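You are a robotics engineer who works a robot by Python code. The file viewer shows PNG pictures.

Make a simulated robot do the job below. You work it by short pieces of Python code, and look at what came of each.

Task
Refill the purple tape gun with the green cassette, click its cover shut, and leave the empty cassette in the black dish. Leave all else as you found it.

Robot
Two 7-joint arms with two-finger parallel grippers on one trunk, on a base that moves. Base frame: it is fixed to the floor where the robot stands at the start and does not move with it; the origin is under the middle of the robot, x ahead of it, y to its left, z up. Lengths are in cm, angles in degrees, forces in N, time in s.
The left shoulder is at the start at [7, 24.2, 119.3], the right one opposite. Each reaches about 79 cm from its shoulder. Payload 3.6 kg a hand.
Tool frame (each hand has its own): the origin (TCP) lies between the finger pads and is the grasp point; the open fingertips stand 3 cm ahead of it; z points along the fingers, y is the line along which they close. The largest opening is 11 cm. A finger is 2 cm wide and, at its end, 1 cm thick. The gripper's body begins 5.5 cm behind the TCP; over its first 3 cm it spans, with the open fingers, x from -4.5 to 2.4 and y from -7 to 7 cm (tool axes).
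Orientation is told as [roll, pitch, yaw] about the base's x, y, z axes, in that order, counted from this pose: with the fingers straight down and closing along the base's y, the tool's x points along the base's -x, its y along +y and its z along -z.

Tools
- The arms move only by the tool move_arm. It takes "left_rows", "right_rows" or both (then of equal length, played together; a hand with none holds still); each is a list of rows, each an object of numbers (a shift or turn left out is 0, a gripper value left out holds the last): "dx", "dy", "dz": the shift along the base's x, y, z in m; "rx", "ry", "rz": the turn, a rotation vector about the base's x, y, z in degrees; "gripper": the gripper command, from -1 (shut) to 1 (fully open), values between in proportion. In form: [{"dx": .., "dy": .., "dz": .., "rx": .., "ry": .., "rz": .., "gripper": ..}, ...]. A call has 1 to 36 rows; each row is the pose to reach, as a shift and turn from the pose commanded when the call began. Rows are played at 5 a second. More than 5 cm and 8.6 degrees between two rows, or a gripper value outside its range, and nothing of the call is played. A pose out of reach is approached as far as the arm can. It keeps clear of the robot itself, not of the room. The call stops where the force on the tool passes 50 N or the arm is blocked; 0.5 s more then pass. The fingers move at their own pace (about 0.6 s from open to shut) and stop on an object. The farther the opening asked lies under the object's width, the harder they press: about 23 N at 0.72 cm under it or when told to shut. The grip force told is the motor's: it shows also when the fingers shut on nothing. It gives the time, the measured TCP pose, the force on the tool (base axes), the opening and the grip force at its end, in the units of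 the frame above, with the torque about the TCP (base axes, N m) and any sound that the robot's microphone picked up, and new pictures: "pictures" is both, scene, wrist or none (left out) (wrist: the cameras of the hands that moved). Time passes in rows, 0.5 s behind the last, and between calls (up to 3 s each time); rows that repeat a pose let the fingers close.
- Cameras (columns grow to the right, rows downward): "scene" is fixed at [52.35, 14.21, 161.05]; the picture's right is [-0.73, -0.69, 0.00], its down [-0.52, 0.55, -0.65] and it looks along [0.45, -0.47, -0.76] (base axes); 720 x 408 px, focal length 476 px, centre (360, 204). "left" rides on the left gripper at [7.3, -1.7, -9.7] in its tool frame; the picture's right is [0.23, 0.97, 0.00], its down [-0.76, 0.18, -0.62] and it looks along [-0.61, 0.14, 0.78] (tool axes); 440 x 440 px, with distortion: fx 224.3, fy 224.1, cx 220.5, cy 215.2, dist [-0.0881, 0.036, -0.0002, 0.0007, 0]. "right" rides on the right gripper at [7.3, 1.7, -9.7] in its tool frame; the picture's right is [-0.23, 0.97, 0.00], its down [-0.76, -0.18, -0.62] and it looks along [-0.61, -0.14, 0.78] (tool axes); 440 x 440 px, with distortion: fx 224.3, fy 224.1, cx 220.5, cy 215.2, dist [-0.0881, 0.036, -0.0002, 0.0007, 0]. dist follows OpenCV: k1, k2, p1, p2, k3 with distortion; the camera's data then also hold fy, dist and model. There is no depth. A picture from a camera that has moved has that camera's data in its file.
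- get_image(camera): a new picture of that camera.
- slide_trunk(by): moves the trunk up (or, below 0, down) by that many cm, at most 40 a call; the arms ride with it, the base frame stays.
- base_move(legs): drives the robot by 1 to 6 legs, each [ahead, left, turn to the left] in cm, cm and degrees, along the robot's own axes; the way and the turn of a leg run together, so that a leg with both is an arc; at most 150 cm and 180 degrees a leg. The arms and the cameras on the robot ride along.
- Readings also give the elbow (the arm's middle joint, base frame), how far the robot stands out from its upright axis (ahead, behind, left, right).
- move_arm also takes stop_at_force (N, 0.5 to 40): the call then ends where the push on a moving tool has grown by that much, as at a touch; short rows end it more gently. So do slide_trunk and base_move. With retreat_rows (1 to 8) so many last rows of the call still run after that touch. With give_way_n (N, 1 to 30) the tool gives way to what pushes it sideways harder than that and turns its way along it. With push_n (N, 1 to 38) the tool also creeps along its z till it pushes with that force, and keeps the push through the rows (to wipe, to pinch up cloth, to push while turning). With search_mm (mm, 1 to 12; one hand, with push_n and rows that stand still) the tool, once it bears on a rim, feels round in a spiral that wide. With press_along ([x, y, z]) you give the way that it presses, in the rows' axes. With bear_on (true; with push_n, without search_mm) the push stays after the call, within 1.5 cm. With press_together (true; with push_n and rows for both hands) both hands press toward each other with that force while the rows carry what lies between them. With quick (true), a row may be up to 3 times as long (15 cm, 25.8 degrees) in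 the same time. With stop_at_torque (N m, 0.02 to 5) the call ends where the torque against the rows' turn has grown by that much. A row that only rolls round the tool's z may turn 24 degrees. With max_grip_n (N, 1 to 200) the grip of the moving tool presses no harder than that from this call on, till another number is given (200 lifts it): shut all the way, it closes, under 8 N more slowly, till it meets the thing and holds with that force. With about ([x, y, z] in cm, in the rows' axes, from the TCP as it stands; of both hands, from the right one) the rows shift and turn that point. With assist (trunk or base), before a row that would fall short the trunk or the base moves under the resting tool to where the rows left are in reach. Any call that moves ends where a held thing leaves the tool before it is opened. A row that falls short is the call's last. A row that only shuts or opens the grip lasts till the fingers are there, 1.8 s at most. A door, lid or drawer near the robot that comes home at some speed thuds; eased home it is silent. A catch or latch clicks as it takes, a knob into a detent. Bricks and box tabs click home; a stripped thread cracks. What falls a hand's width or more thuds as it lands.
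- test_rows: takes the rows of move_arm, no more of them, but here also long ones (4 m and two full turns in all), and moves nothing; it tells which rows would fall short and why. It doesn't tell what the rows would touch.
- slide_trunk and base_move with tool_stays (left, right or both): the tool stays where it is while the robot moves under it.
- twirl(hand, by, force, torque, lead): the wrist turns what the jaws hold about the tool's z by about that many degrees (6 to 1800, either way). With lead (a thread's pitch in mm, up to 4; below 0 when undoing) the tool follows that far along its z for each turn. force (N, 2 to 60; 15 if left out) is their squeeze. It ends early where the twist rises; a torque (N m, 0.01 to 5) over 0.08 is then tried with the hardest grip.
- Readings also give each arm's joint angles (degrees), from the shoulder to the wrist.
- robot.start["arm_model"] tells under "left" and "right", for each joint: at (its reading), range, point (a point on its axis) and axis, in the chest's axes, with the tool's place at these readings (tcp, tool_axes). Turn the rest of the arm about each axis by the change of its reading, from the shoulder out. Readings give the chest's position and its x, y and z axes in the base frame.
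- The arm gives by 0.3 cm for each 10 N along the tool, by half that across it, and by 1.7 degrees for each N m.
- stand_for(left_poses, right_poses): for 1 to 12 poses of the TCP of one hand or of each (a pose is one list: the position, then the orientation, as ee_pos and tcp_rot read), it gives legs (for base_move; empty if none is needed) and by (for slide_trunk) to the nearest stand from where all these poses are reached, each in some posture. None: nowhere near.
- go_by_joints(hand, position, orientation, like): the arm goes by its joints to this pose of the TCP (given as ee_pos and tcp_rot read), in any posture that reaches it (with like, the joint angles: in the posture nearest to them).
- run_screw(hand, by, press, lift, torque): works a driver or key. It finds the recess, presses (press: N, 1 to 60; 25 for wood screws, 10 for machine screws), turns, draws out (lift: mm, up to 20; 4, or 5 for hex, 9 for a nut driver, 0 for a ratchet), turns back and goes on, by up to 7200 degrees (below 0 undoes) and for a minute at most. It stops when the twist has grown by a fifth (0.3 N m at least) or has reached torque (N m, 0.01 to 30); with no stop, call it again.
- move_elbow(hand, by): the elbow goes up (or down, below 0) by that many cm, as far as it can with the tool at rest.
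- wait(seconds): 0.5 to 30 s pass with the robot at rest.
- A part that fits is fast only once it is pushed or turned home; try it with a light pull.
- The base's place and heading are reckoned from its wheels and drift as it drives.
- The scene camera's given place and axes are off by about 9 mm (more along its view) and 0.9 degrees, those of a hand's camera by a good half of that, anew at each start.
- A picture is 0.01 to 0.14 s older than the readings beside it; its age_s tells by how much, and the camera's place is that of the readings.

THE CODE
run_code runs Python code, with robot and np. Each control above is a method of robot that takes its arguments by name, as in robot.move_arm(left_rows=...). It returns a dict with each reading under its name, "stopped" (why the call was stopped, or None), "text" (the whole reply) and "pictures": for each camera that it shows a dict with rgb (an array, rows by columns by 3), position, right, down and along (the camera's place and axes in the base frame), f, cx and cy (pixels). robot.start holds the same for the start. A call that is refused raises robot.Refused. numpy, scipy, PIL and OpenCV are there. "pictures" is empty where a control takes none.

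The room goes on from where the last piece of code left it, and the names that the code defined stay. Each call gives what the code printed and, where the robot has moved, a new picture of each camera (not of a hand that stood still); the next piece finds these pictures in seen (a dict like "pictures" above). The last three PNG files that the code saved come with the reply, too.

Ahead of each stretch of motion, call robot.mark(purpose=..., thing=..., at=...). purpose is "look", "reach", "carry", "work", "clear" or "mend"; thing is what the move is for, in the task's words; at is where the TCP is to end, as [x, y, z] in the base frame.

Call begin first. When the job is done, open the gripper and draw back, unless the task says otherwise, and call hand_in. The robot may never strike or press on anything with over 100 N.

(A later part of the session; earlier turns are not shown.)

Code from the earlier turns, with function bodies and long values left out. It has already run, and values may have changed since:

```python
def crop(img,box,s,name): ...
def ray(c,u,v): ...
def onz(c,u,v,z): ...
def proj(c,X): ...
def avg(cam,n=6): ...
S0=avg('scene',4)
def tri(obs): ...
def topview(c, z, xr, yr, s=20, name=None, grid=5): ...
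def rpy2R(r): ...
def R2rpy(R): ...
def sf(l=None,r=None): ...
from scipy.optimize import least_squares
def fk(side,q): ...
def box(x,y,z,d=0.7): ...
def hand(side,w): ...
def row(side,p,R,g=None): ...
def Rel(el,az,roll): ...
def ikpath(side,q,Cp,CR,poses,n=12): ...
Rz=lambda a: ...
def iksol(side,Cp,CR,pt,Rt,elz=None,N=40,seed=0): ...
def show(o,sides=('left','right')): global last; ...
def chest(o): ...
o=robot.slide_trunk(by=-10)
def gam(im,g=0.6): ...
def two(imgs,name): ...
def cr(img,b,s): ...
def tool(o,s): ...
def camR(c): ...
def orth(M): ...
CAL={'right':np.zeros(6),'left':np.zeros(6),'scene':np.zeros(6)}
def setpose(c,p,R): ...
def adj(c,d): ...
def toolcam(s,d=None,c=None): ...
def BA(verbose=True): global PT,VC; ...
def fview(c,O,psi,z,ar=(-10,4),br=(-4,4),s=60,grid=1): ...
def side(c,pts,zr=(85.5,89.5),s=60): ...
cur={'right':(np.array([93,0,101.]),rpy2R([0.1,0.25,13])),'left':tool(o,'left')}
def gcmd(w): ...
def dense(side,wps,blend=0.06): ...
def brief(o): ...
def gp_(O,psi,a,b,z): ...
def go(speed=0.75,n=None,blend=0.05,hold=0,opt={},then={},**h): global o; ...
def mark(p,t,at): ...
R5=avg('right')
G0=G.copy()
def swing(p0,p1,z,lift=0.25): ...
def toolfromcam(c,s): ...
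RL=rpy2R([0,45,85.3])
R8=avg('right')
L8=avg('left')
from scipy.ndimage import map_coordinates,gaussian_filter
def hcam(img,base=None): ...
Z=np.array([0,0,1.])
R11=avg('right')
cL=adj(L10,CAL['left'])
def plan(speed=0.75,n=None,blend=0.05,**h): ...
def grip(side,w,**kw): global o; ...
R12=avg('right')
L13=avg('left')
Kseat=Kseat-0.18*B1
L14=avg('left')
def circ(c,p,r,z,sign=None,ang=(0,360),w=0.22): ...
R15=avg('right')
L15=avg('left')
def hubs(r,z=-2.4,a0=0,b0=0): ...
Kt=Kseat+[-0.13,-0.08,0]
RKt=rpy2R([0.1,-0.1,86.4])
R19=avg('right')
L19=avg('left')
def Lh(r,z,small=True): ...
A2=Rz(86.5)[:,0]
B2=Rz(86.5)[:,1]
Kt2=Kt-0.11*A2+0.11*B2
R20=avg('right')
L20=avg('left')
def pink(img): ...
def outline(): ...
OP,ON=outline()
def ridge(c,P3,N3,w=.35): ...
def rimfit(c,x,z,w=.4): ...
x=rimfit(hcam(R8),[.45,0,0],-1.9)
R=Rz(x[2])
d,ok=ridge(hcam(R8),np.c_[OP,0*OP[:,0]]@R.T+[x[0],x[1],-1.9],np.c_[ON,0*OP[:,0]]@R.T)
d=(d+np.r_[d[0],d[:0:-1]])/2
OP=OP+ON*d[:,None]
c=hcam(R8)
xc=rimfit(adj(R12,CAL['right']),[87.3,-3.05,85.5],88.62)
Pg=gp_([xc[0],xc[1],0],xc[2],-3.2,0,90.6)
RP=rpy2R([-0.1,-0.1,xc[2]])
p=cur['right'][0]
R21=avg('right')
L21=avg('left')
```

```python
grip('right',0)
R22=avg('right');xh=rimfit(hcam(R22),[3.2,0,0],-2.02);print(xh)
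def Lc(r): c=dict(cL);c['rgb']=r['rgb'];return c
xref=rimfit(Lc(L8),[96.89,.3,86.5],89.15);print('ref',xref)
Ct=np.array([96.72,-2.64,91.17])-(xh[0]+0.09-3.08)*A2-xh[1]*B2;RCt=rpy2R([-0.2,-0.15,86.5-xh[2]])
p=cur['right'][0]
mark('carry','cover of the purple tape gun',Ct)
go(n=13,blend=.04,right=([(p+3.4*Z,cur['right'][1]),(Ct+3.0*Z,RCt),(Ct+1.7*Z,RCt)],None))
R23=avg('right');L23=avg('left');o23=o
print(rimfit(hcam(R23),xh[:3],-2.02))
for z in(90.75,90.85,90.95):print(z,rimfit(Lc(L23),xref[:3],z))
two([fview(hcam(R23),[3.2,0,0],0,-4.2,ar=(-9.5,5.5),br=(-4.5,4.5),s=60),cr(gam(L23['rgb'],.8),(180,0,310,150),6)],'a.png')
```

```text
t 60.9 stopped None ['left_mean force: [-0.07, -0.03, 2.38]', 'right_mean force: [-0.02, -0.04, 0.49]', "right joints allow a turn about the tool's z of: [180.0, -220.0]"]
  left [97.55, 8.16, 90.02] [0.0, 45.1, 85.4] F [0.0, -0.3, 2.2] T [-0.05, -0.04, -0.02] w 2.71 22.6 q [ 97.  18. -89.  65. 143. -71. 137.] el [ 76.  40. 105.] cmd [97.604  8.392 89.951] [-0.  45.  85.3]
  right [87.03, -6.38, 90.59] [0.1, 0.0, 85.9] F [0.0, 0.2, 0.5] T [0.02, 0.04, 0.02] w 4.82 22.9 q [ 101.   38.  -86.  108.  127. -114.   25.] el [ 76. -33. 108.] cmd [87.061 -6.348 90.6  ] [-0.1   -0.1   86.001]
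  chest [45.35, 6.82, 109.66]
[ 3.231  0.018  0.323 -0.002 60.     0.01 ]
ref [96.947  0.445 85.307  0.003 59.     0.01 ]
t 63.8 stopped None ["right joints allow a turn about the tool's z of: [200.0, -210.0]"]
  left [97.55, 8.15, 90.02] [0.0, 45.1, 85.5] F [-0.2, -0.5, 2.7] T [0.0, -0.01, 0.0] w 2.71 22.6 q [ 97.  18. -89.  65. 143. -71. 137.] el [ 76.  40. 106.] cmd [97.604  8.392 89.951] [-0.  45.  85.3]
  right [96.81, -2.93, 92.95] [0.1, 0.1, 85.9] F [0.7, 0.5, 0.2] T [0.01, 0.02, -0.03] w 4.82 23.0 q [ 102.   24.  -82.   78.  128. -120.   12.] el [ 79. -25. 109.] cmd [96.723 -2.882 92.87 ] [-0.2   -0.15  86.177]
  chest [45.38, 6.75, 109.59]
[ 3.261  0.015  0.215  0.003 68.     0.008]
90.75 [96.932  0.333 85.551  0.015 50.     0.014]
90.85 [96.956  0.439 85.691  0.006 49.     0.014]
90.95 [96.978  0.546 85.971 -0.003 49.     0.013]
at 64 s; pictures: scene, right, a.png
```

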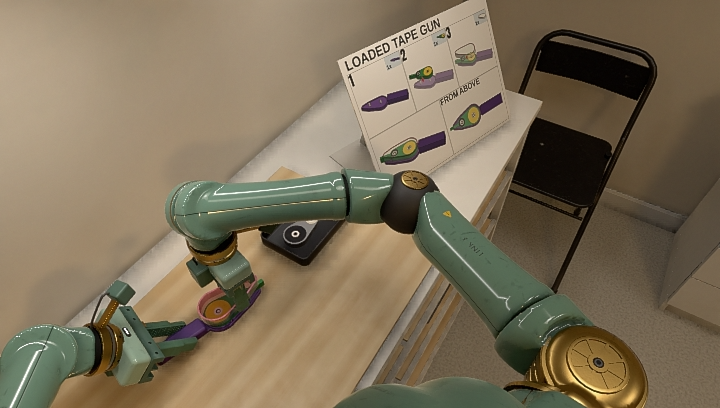

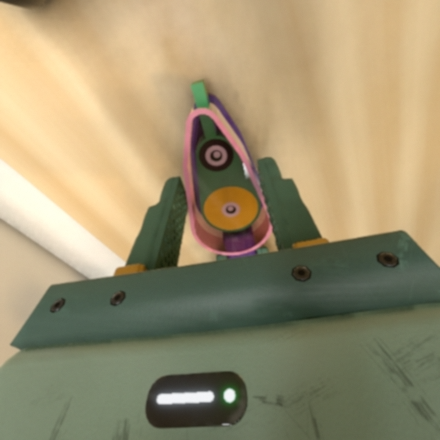

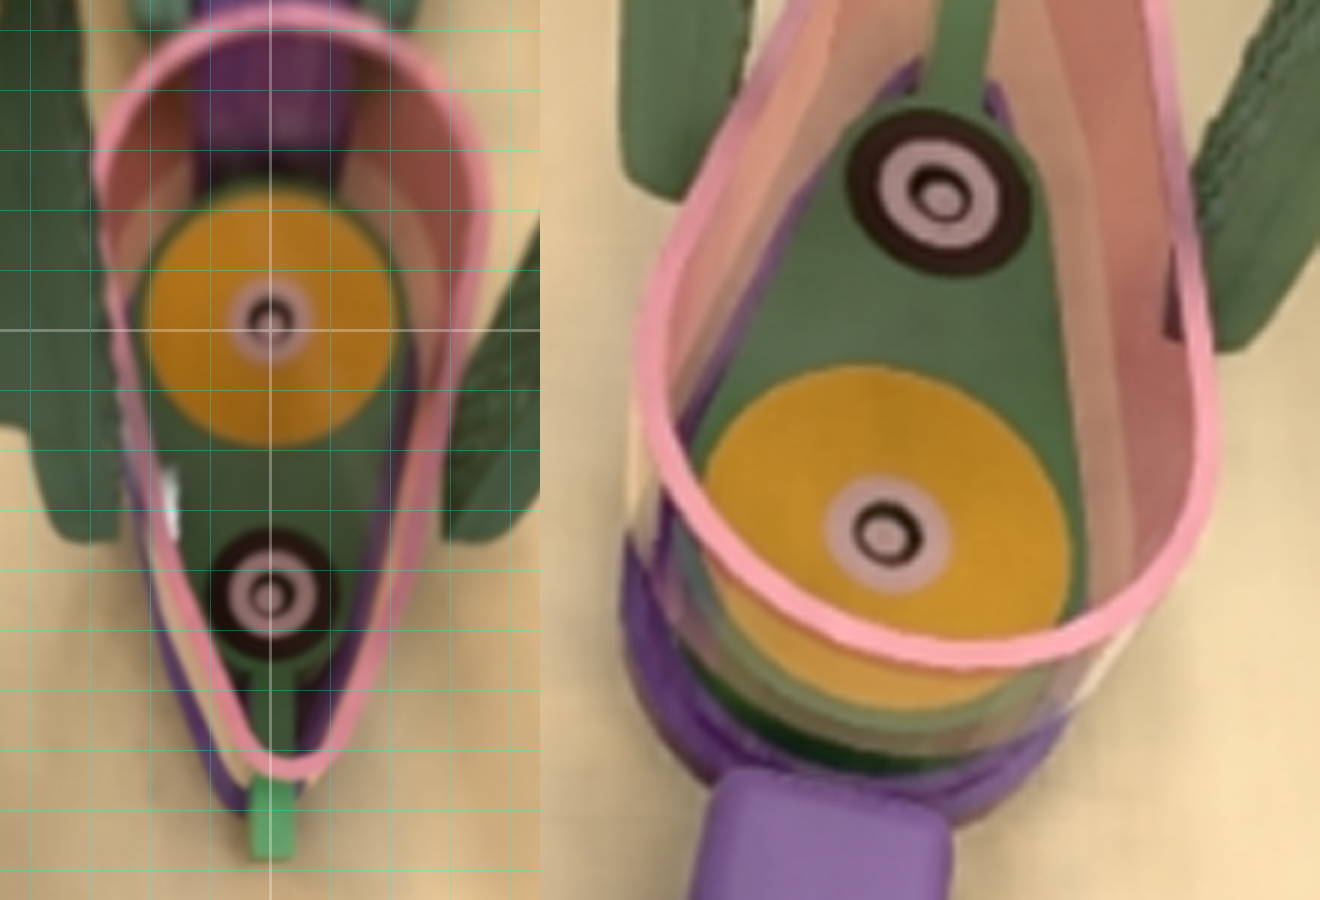

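```python
Ct=Ct-0.02*B2
mark('work','cover of the purple tape gun',Ct)
go(n=12,right=([(Ct-0.8*Z,RCt)],None),opt=dict(stop_at_force=22))
R24=avg('right');L24=avg('left');o24=o
print(rimfit(hcam(R24),xh[:3],-2.02))
for z in(89.15,89.3):print(z,rimfit(Lc(L24),xref[:3],z))
two([cr(gam(r['rgb'],.8),(180,0,300,150),5) for r in(L8,L24)]+[fview(hcam(R24),[3.2,0,0],0,-2,ar=(-9.5,3.5),br=(-3.5,3.5),s=57)],'a.png')
```

```text
t 66.5 stopped None ["right joints allow a turn about the tool's z of: [200.0, -200.0]", 'heard: snap']
  left [97.53, 8.17, 90.02] [-0.1, 45.0, 85.6] F [2.5, 1.0, 1.6] T [-0.04, -0.02, 0.11] w 2.71 23.0 q [ 97.  18. -89.  65. 143. -71. 137.] el [ 76.  39. 106.] cmd [97.604  8.392 89.951] [-0.  45.  85.3]
  right [96.6, -2.98, 91.16] [-0.3, -0.3, 85.9] F [1.0, -2.8, 18.8] T [0.15, -0.04, 0.03] w 4.81 23.1 q [ 100.   24.  -82.   79.  124. -117.   11.] el [ 79. -26. 107.] cmd [96.743 -2.883 90.37 ] [-0.2   -0.15  86.177]
  chest [45.36, 6.82, 109.63]
[ 3.284  0.006  0.172  0.003 67.     0.006]
89.15 [96.936  0.457 85.821  0.004 63.     0.011]
89.3 [96.967  0.598 85.807 -0.008 63.     0.011]
at 67 s; pictures: scene, right, a.png
```

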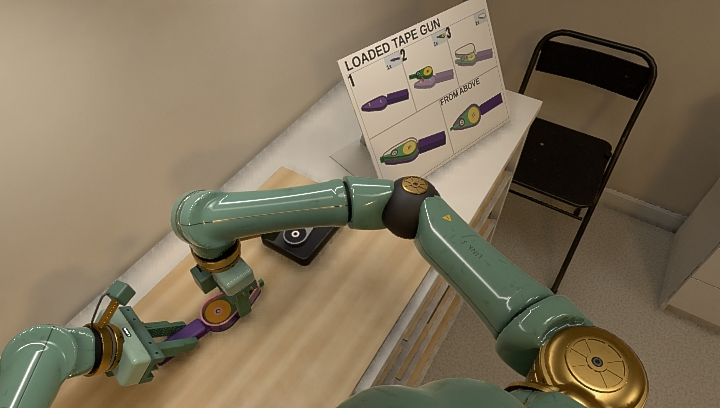

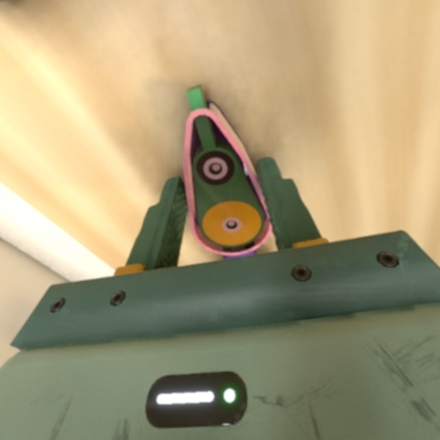

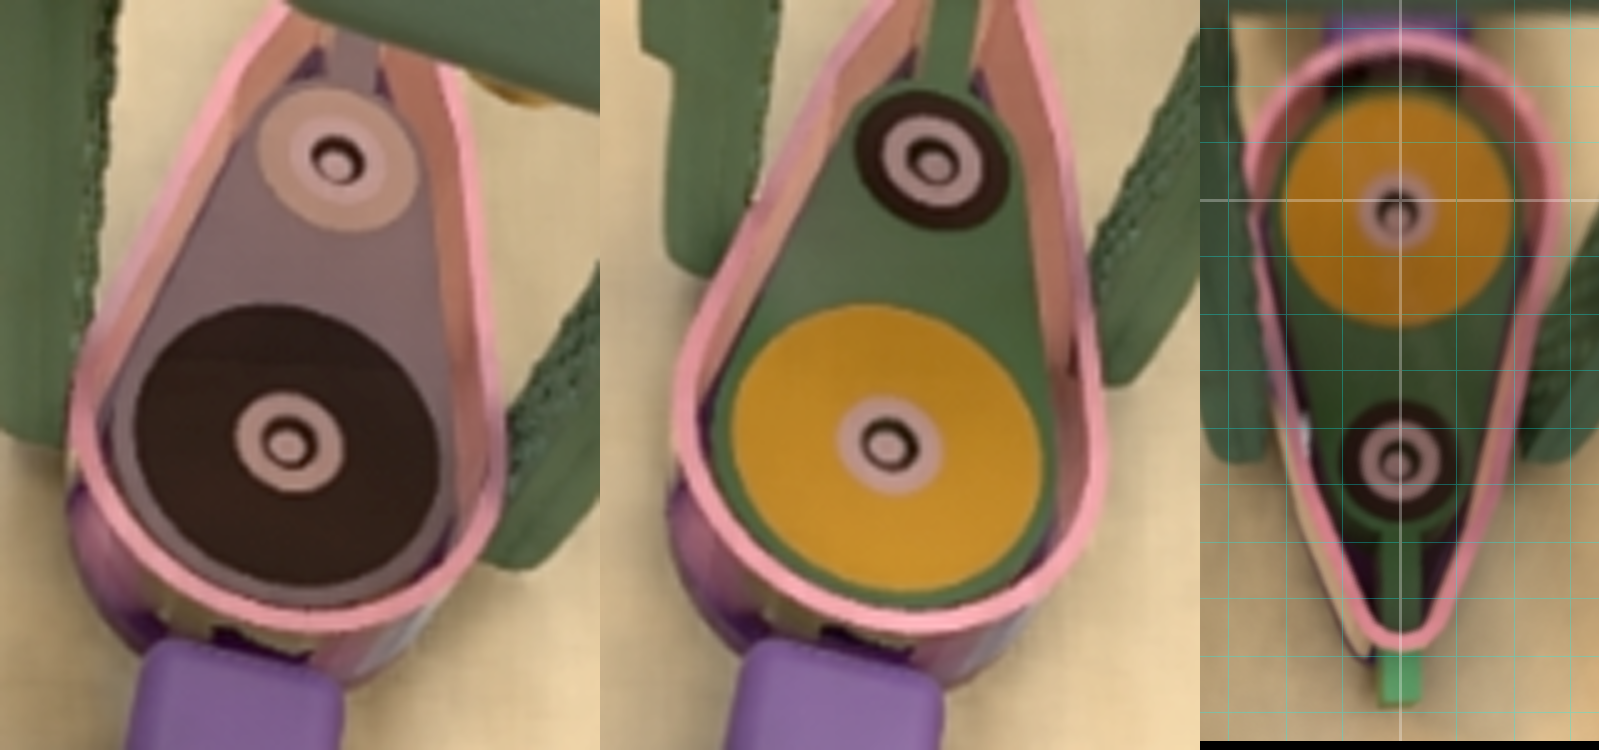

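```python
pl=cur['left'][0].copy();Cn=Ct+[0,-0.05,0.0]
mark('clear','handle of the purple tape gun',pl)
go(n=3,right=([(Cn,RCt)],None),left=([(pl+0.1*Z,RL)],5.5))
Lend=pl-13*RL[:,2]+[-2,0,0]
mark('clear','handle of the purple tape gun',Lend)
go(n=7,left=([(pl-5*RL[:,2],RL),(Lend,RL)],None))
R25=avg('right');L25=avg('left')
mark('work','cover of the purple tape gun (light pull)',Cn+0.5*Z)
go(n=2,hold=2,right=([(Cn+0.5*Z,RCt)],None))
R26=avg('right');L26=avg('left')
for r in(R24,R25,R26):
    c=hcam(r);print(rimfit(c,xh[:3],-2.02),circ(c,(3.3,0),2.05,-2.5,ang=(120,420)),circ(c,(-1.2,0),.73,-2.5))
two([cr(gam(r['rgb'],.8),(195,20,275,170),6) for r in(L25,L26)],'a.png')
```

```text
t 67.8 stopped None ["left joints allow a turn about the tool's z of: [330.0, -40.0]", "right joints allow a turn about the tool's z of: [200.0, -210.0]"]
  left [97.64, 8.33, 90.08] [-0.1, 45.0, 85.6] F [0.2, 0.0, 0.2] T [0.0, 0.02, -0.01] w 5.52 0.2 q [ 97.  18. -89.  65. 143. -71. 138.] el [ 76.  40. 106.] cmd [97.604  8.392 90.051] [-0.  45.  85.3]
  right [96.55, -2.99, 91.17] [-0.2, 0.0, 85.8] F [0.4, 0.0, 2.3] T [0.02, -0.08, -0.01] w 4.81 22.5 q [ 100.   24.  -82.   79.  125. -117.   11.] el [ 79. -26. 107.] cmd [96.743 -2.933 91.17 ] [-0.2   -0.15  86.177]
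  chest [45.39, 6.82, 109.64]
t 69.6 stopped None ["left joints allow a turn about the tool's z of: [360.0, -40.0]"]
  left [96.09, 17.4, 99.12] [-0.1, 45.0, 85.6] F [0.2, 0.1, -1.1] T [0.01, -0.01, -0.02] w 5.52 0.1 q [106.  32. -86.  75. 152. -83. 144.] el [ 73.  47. 110.] cmd [96.357 17.553 99.144] [-0.  45.  85.3]
  right [96.6, -3.0, 91.17] [-0.1, 0.0, 85.8] F [-0.6, 0.5, 2.4] T [0.03, -0.04, 0.03] w 4.81 22.8 q [ 100.   24.  -82.   79.  125. -118.   11.] el [ 79. -26. 107.] cmd [96.743 -2.933 91.17 ] [-0.2   -0.15  86.177]
  chest [45.37, 6.82, 109.65]
t 70.4 stopped None ['left_mean force: [0.37, -0.29, -0.09]', 'right_mean force: [0.5, -0.2, -1.0]', "right joints allow a turn about the tool's z of: [200.0, -210.0]"]
  left [96.13, 17.38, 99.1] [0.0, 45.0, 85.6] F [0.4, 0.0, -0.1] T [0.01, 0.02, -0.06] w 5.52 0.0 q [106.  32. -86.  75. 152. -83. 144.] el [ 73.  47. 110.] cmd [96.357 17.553 99.144] [-0.  45.  85.3]
  right [96.73, -2.93, 91.52] [0.0, 0.0, 85.9] F [-0.2, 0.5, -1.1] T [-0.06, -0.02, 0.0] w 4.81 22.5 q [ 101.   24.  -82.   79.  126. -118.   11.] el [ 79. -26. 108.] cmd [96.743 -2.933 91.67 ] [-0.2   -0.15  86.177]
  chest [45.41, 6.82, 109.64]
[ 3.284  0.006  0.172  0.003 67.     0.006] [ 3.448 -0.012  2.112  0.007] [-1.132 -0.074  0.724  0.003]
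[ 3.294  0.008  0.2    0.004 66.     0.006] [ 3.457 -0.011  2.114  0.008] [-1.129 -0.071  0.725  0.002]
[ 3.294  0.008  0.186  0.004 68.     0.006] [ 3.456 -0.013  2.113  0.008] [-1.127 -0.072  0.724  0.003]
at 70 s; pictures: scene, right, left, a.png
```

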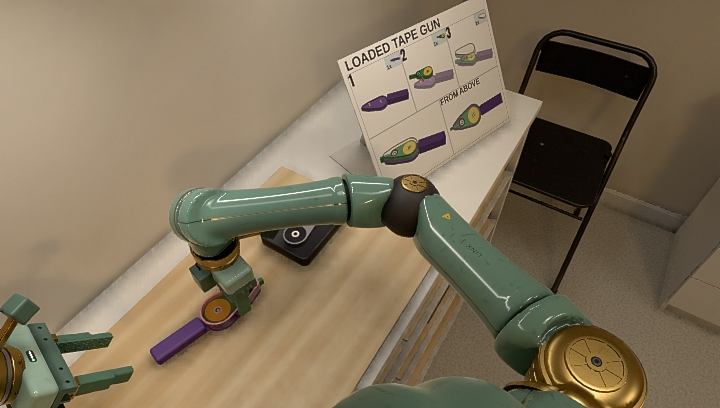

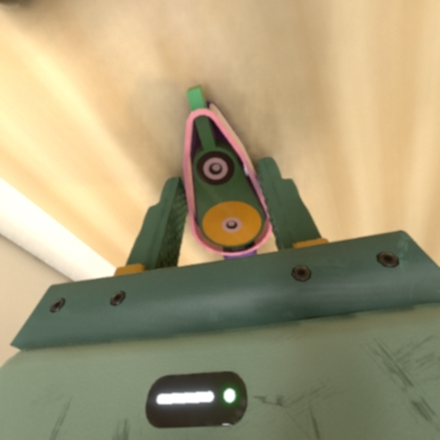

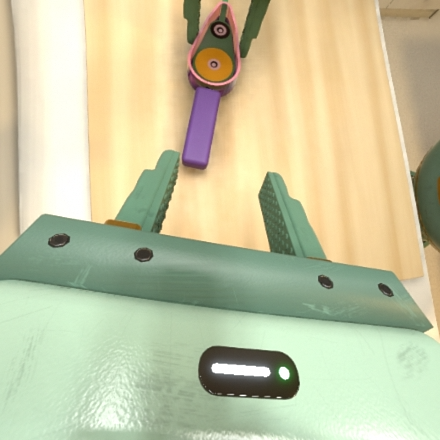

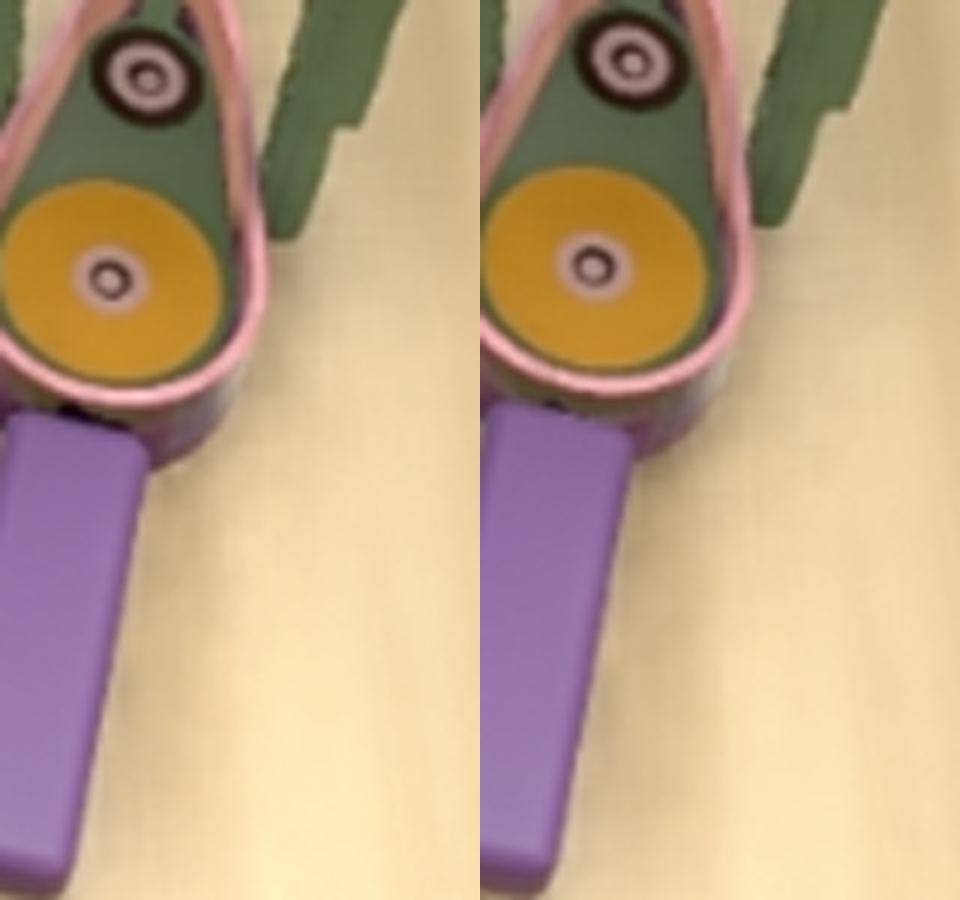

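```python
wp=[(gp_(G0,86.2+(12.1-86.2)*s,-3.37,0,91.67 if s<1 else 91.2),rpy2R([-0.1,-0.1,86.2+(12.1-86.2)*s])) for s in(0.2,0.4,0.6,0.8,0.96,1)]
print(robot.test_rows(**plan(speed=.8,right=(wp,None)))['text'])
mark('carry','purple tape gun',wp[-1][0])
go(speed=.8,blend=.02,hold=1,right=(wp,None))
p=cur['right'][0].copy()
if abs(o['right_ft_force'][2])<8 and not o['stopped']:
    mark('clear','purple tape gun',p)
    grip('right',7.6)
    Rend=np.array([84,-7,104.])
    mark('clear','purple tape gun',Rend)
    go(n=9,right=([(p+5*Z,cur['right'][1]),(Rend,cur['right'][1])],lambda u:7.6 if u<.25 else 11))
    S9=avg('scene',3);R27=avg('right');L27=avg('left')
    two([cr(S0['rgb'],(150,150,430,360),3),cr(S9['rgb'],(150,150,430,360),3)],'a.png')
    two([cr(gam(L27['rgb'],.8),(90,20,300,110),6)],'b.png')
```

```text
every row is in reach
t 73.8 stopped None ["right joints allow a turn about the tool's z of: [120.0, -290.0]"]
  left [96.13, 17.38, 99.09] [0.0, 45.0, 85.6] F [0.9, -0.8, -0.2] T [0.03, 0.01, -0.01] w 5.52 0.0 q [106.  32. -86.  75. 152. -83. 144.] el [ 73.  47. 110.] cmd [96.357 17.553 99.144] [-0.  45.  85.3]
  right [93.63, -0.19, 91.26] [0.1, 0.0, 12.2] F [1.0, -0.3, -0.7] T [0.0, 0.08, -0.02] w 4.81 23.4 q [ 111.   23.  -98.   85.  129. -103.   85.] el [ 79. -25. 112.] cmd [93.769 -0.219 91.2  ] [-0.1 -0.1 12.1]
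  chest [45.39, 6.82, 109.64]
t 74.3 stopped None ['left_mean force: [-0.33, 0.07, -0.29]', 'right_mean force: [-0.1, -0.21, -0.11]', "right joints allow a turn about the tool's z of: [120.0, -290.0]"]
  left [96.12, 17.38, 99.09] [0.0, 45.0, 85.6] F [0.5, -0.2, 0.2] T [0.0, 0.0, -0.02] w 5.52 0.0 q [106.  32. -86.  75. 152. -83. 144.] el [ 73.  47. 110.] cmd [96.357 17.553 99.144] [-0.  45.  85.3]
  right [93.56, -0.27, 91.14] [0.1, 0.0, 12.2] F [-0.4, -0.3, -0.2] T [0.01, -0.03, 0.01] w 7.55 0.0 q [ 111.   23.  -98.   86.  129. -103.   85.] el [ 79. -25. 112.] cmd [93.769 -0.219 91.2  ] [-0.1 -0.1 12.1]
  chest [45.39, 6.82, 109.65]
t 76.6 stopped None ["right joints allow a turn about the tool's z of: [110.0, -300.0]"]
  left [96.11, 17.38, 99.09] [0.0, 45.1, 85.6] F [-0.7, 0.4, 0.0] T [0.02, -0.02, 0.0] w 5.52 0.0 q [106.  32. -86.  75. 152. -83. 144.] el [ 73.  47. 110.] cmd [96.357 17.553 99.144] [-0.  45.  85.3]
  right [83.96, -7.1, 104.05] [0.2, -0.1, 12.2] F [0.3, -0.3, -0.5] T [0.0, -0.01, -0.01] w 11.01 0.1 q [ 132.   40.  -98.  110.  150. -112.   97.] el [ 72. -34. 121.] cmd [ 84.  -7. 104.] [-0.1 -0.1 12.1]
  chest [45.38, 6.82, 109.64]
at 77 s; pictures: scene, right, a.png, b.png
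```

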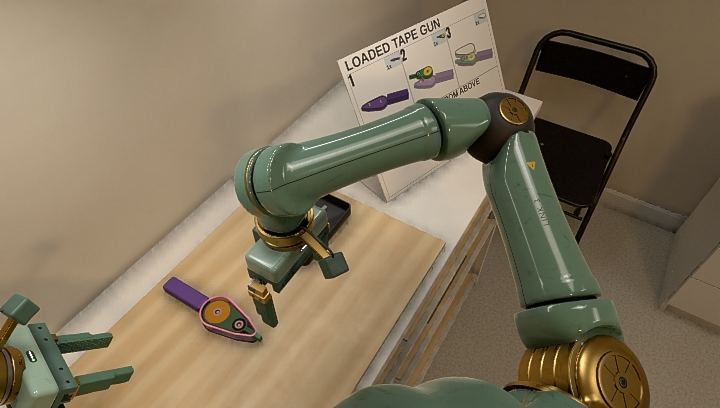

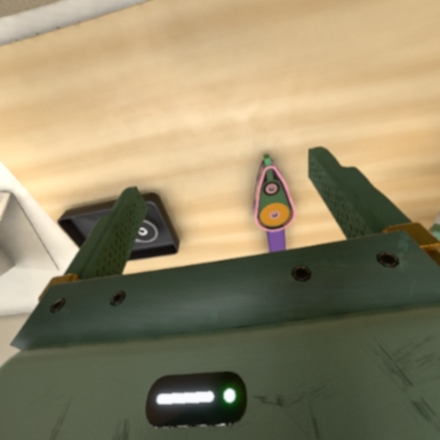

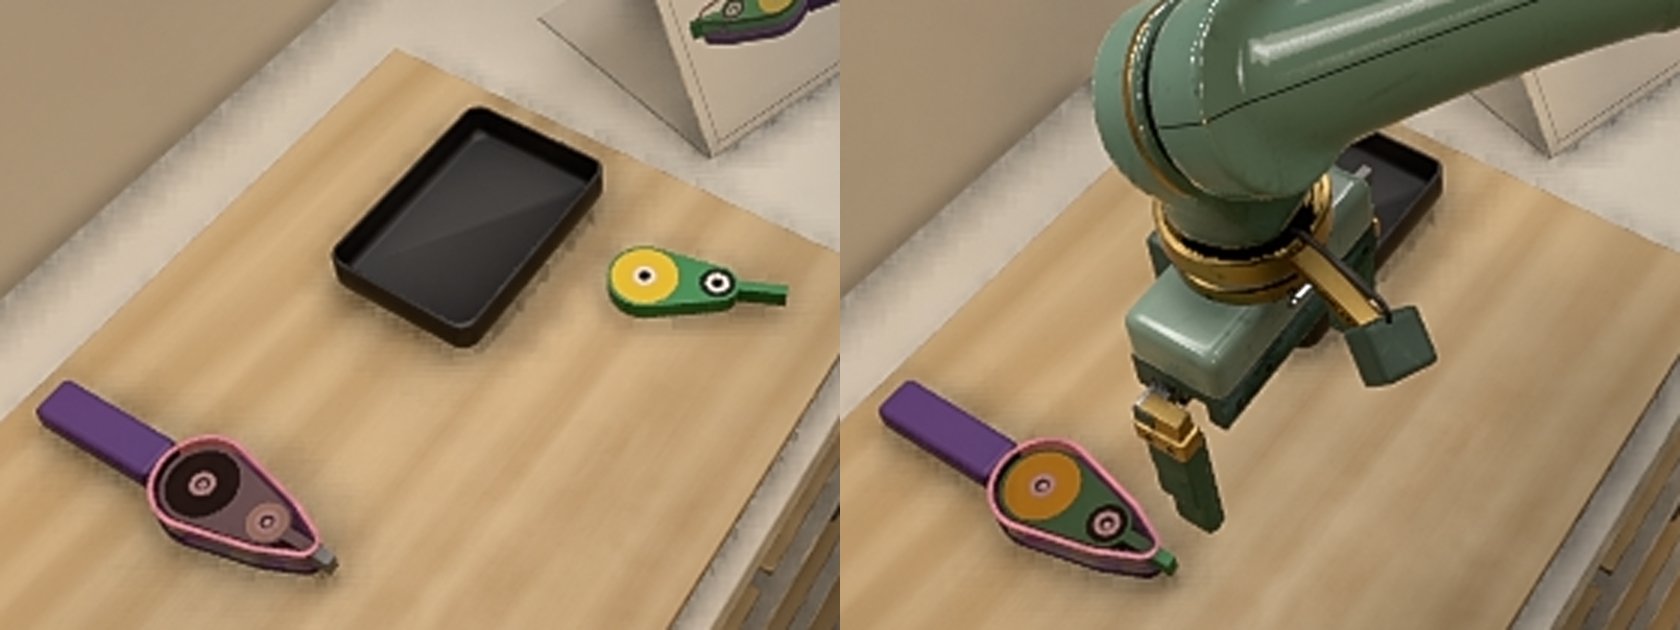

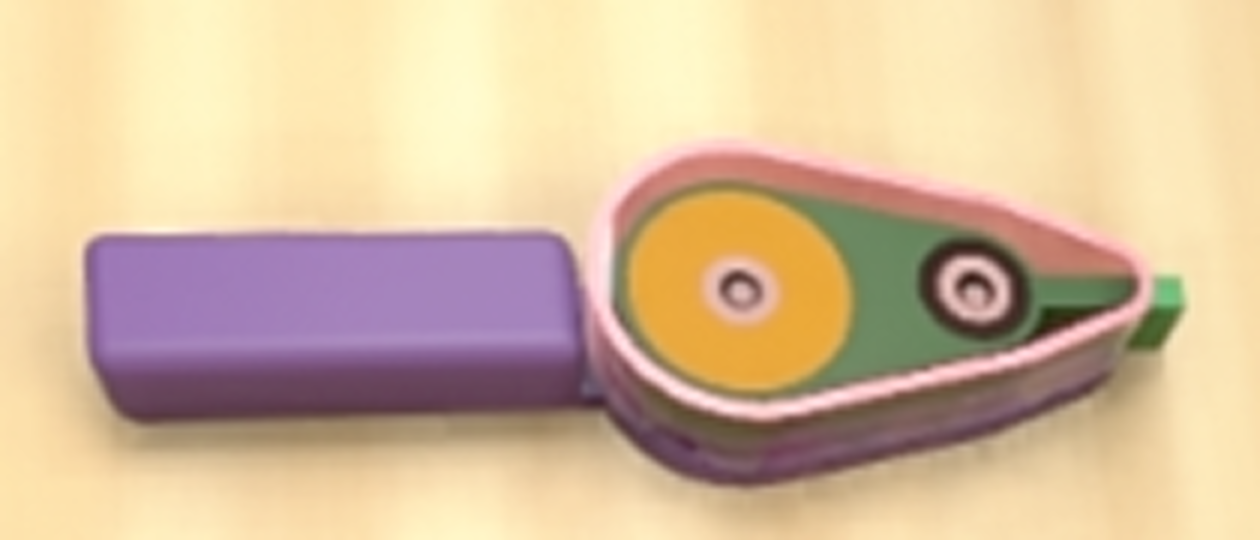

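Request:
hand_in()

```text
Handed in.
```

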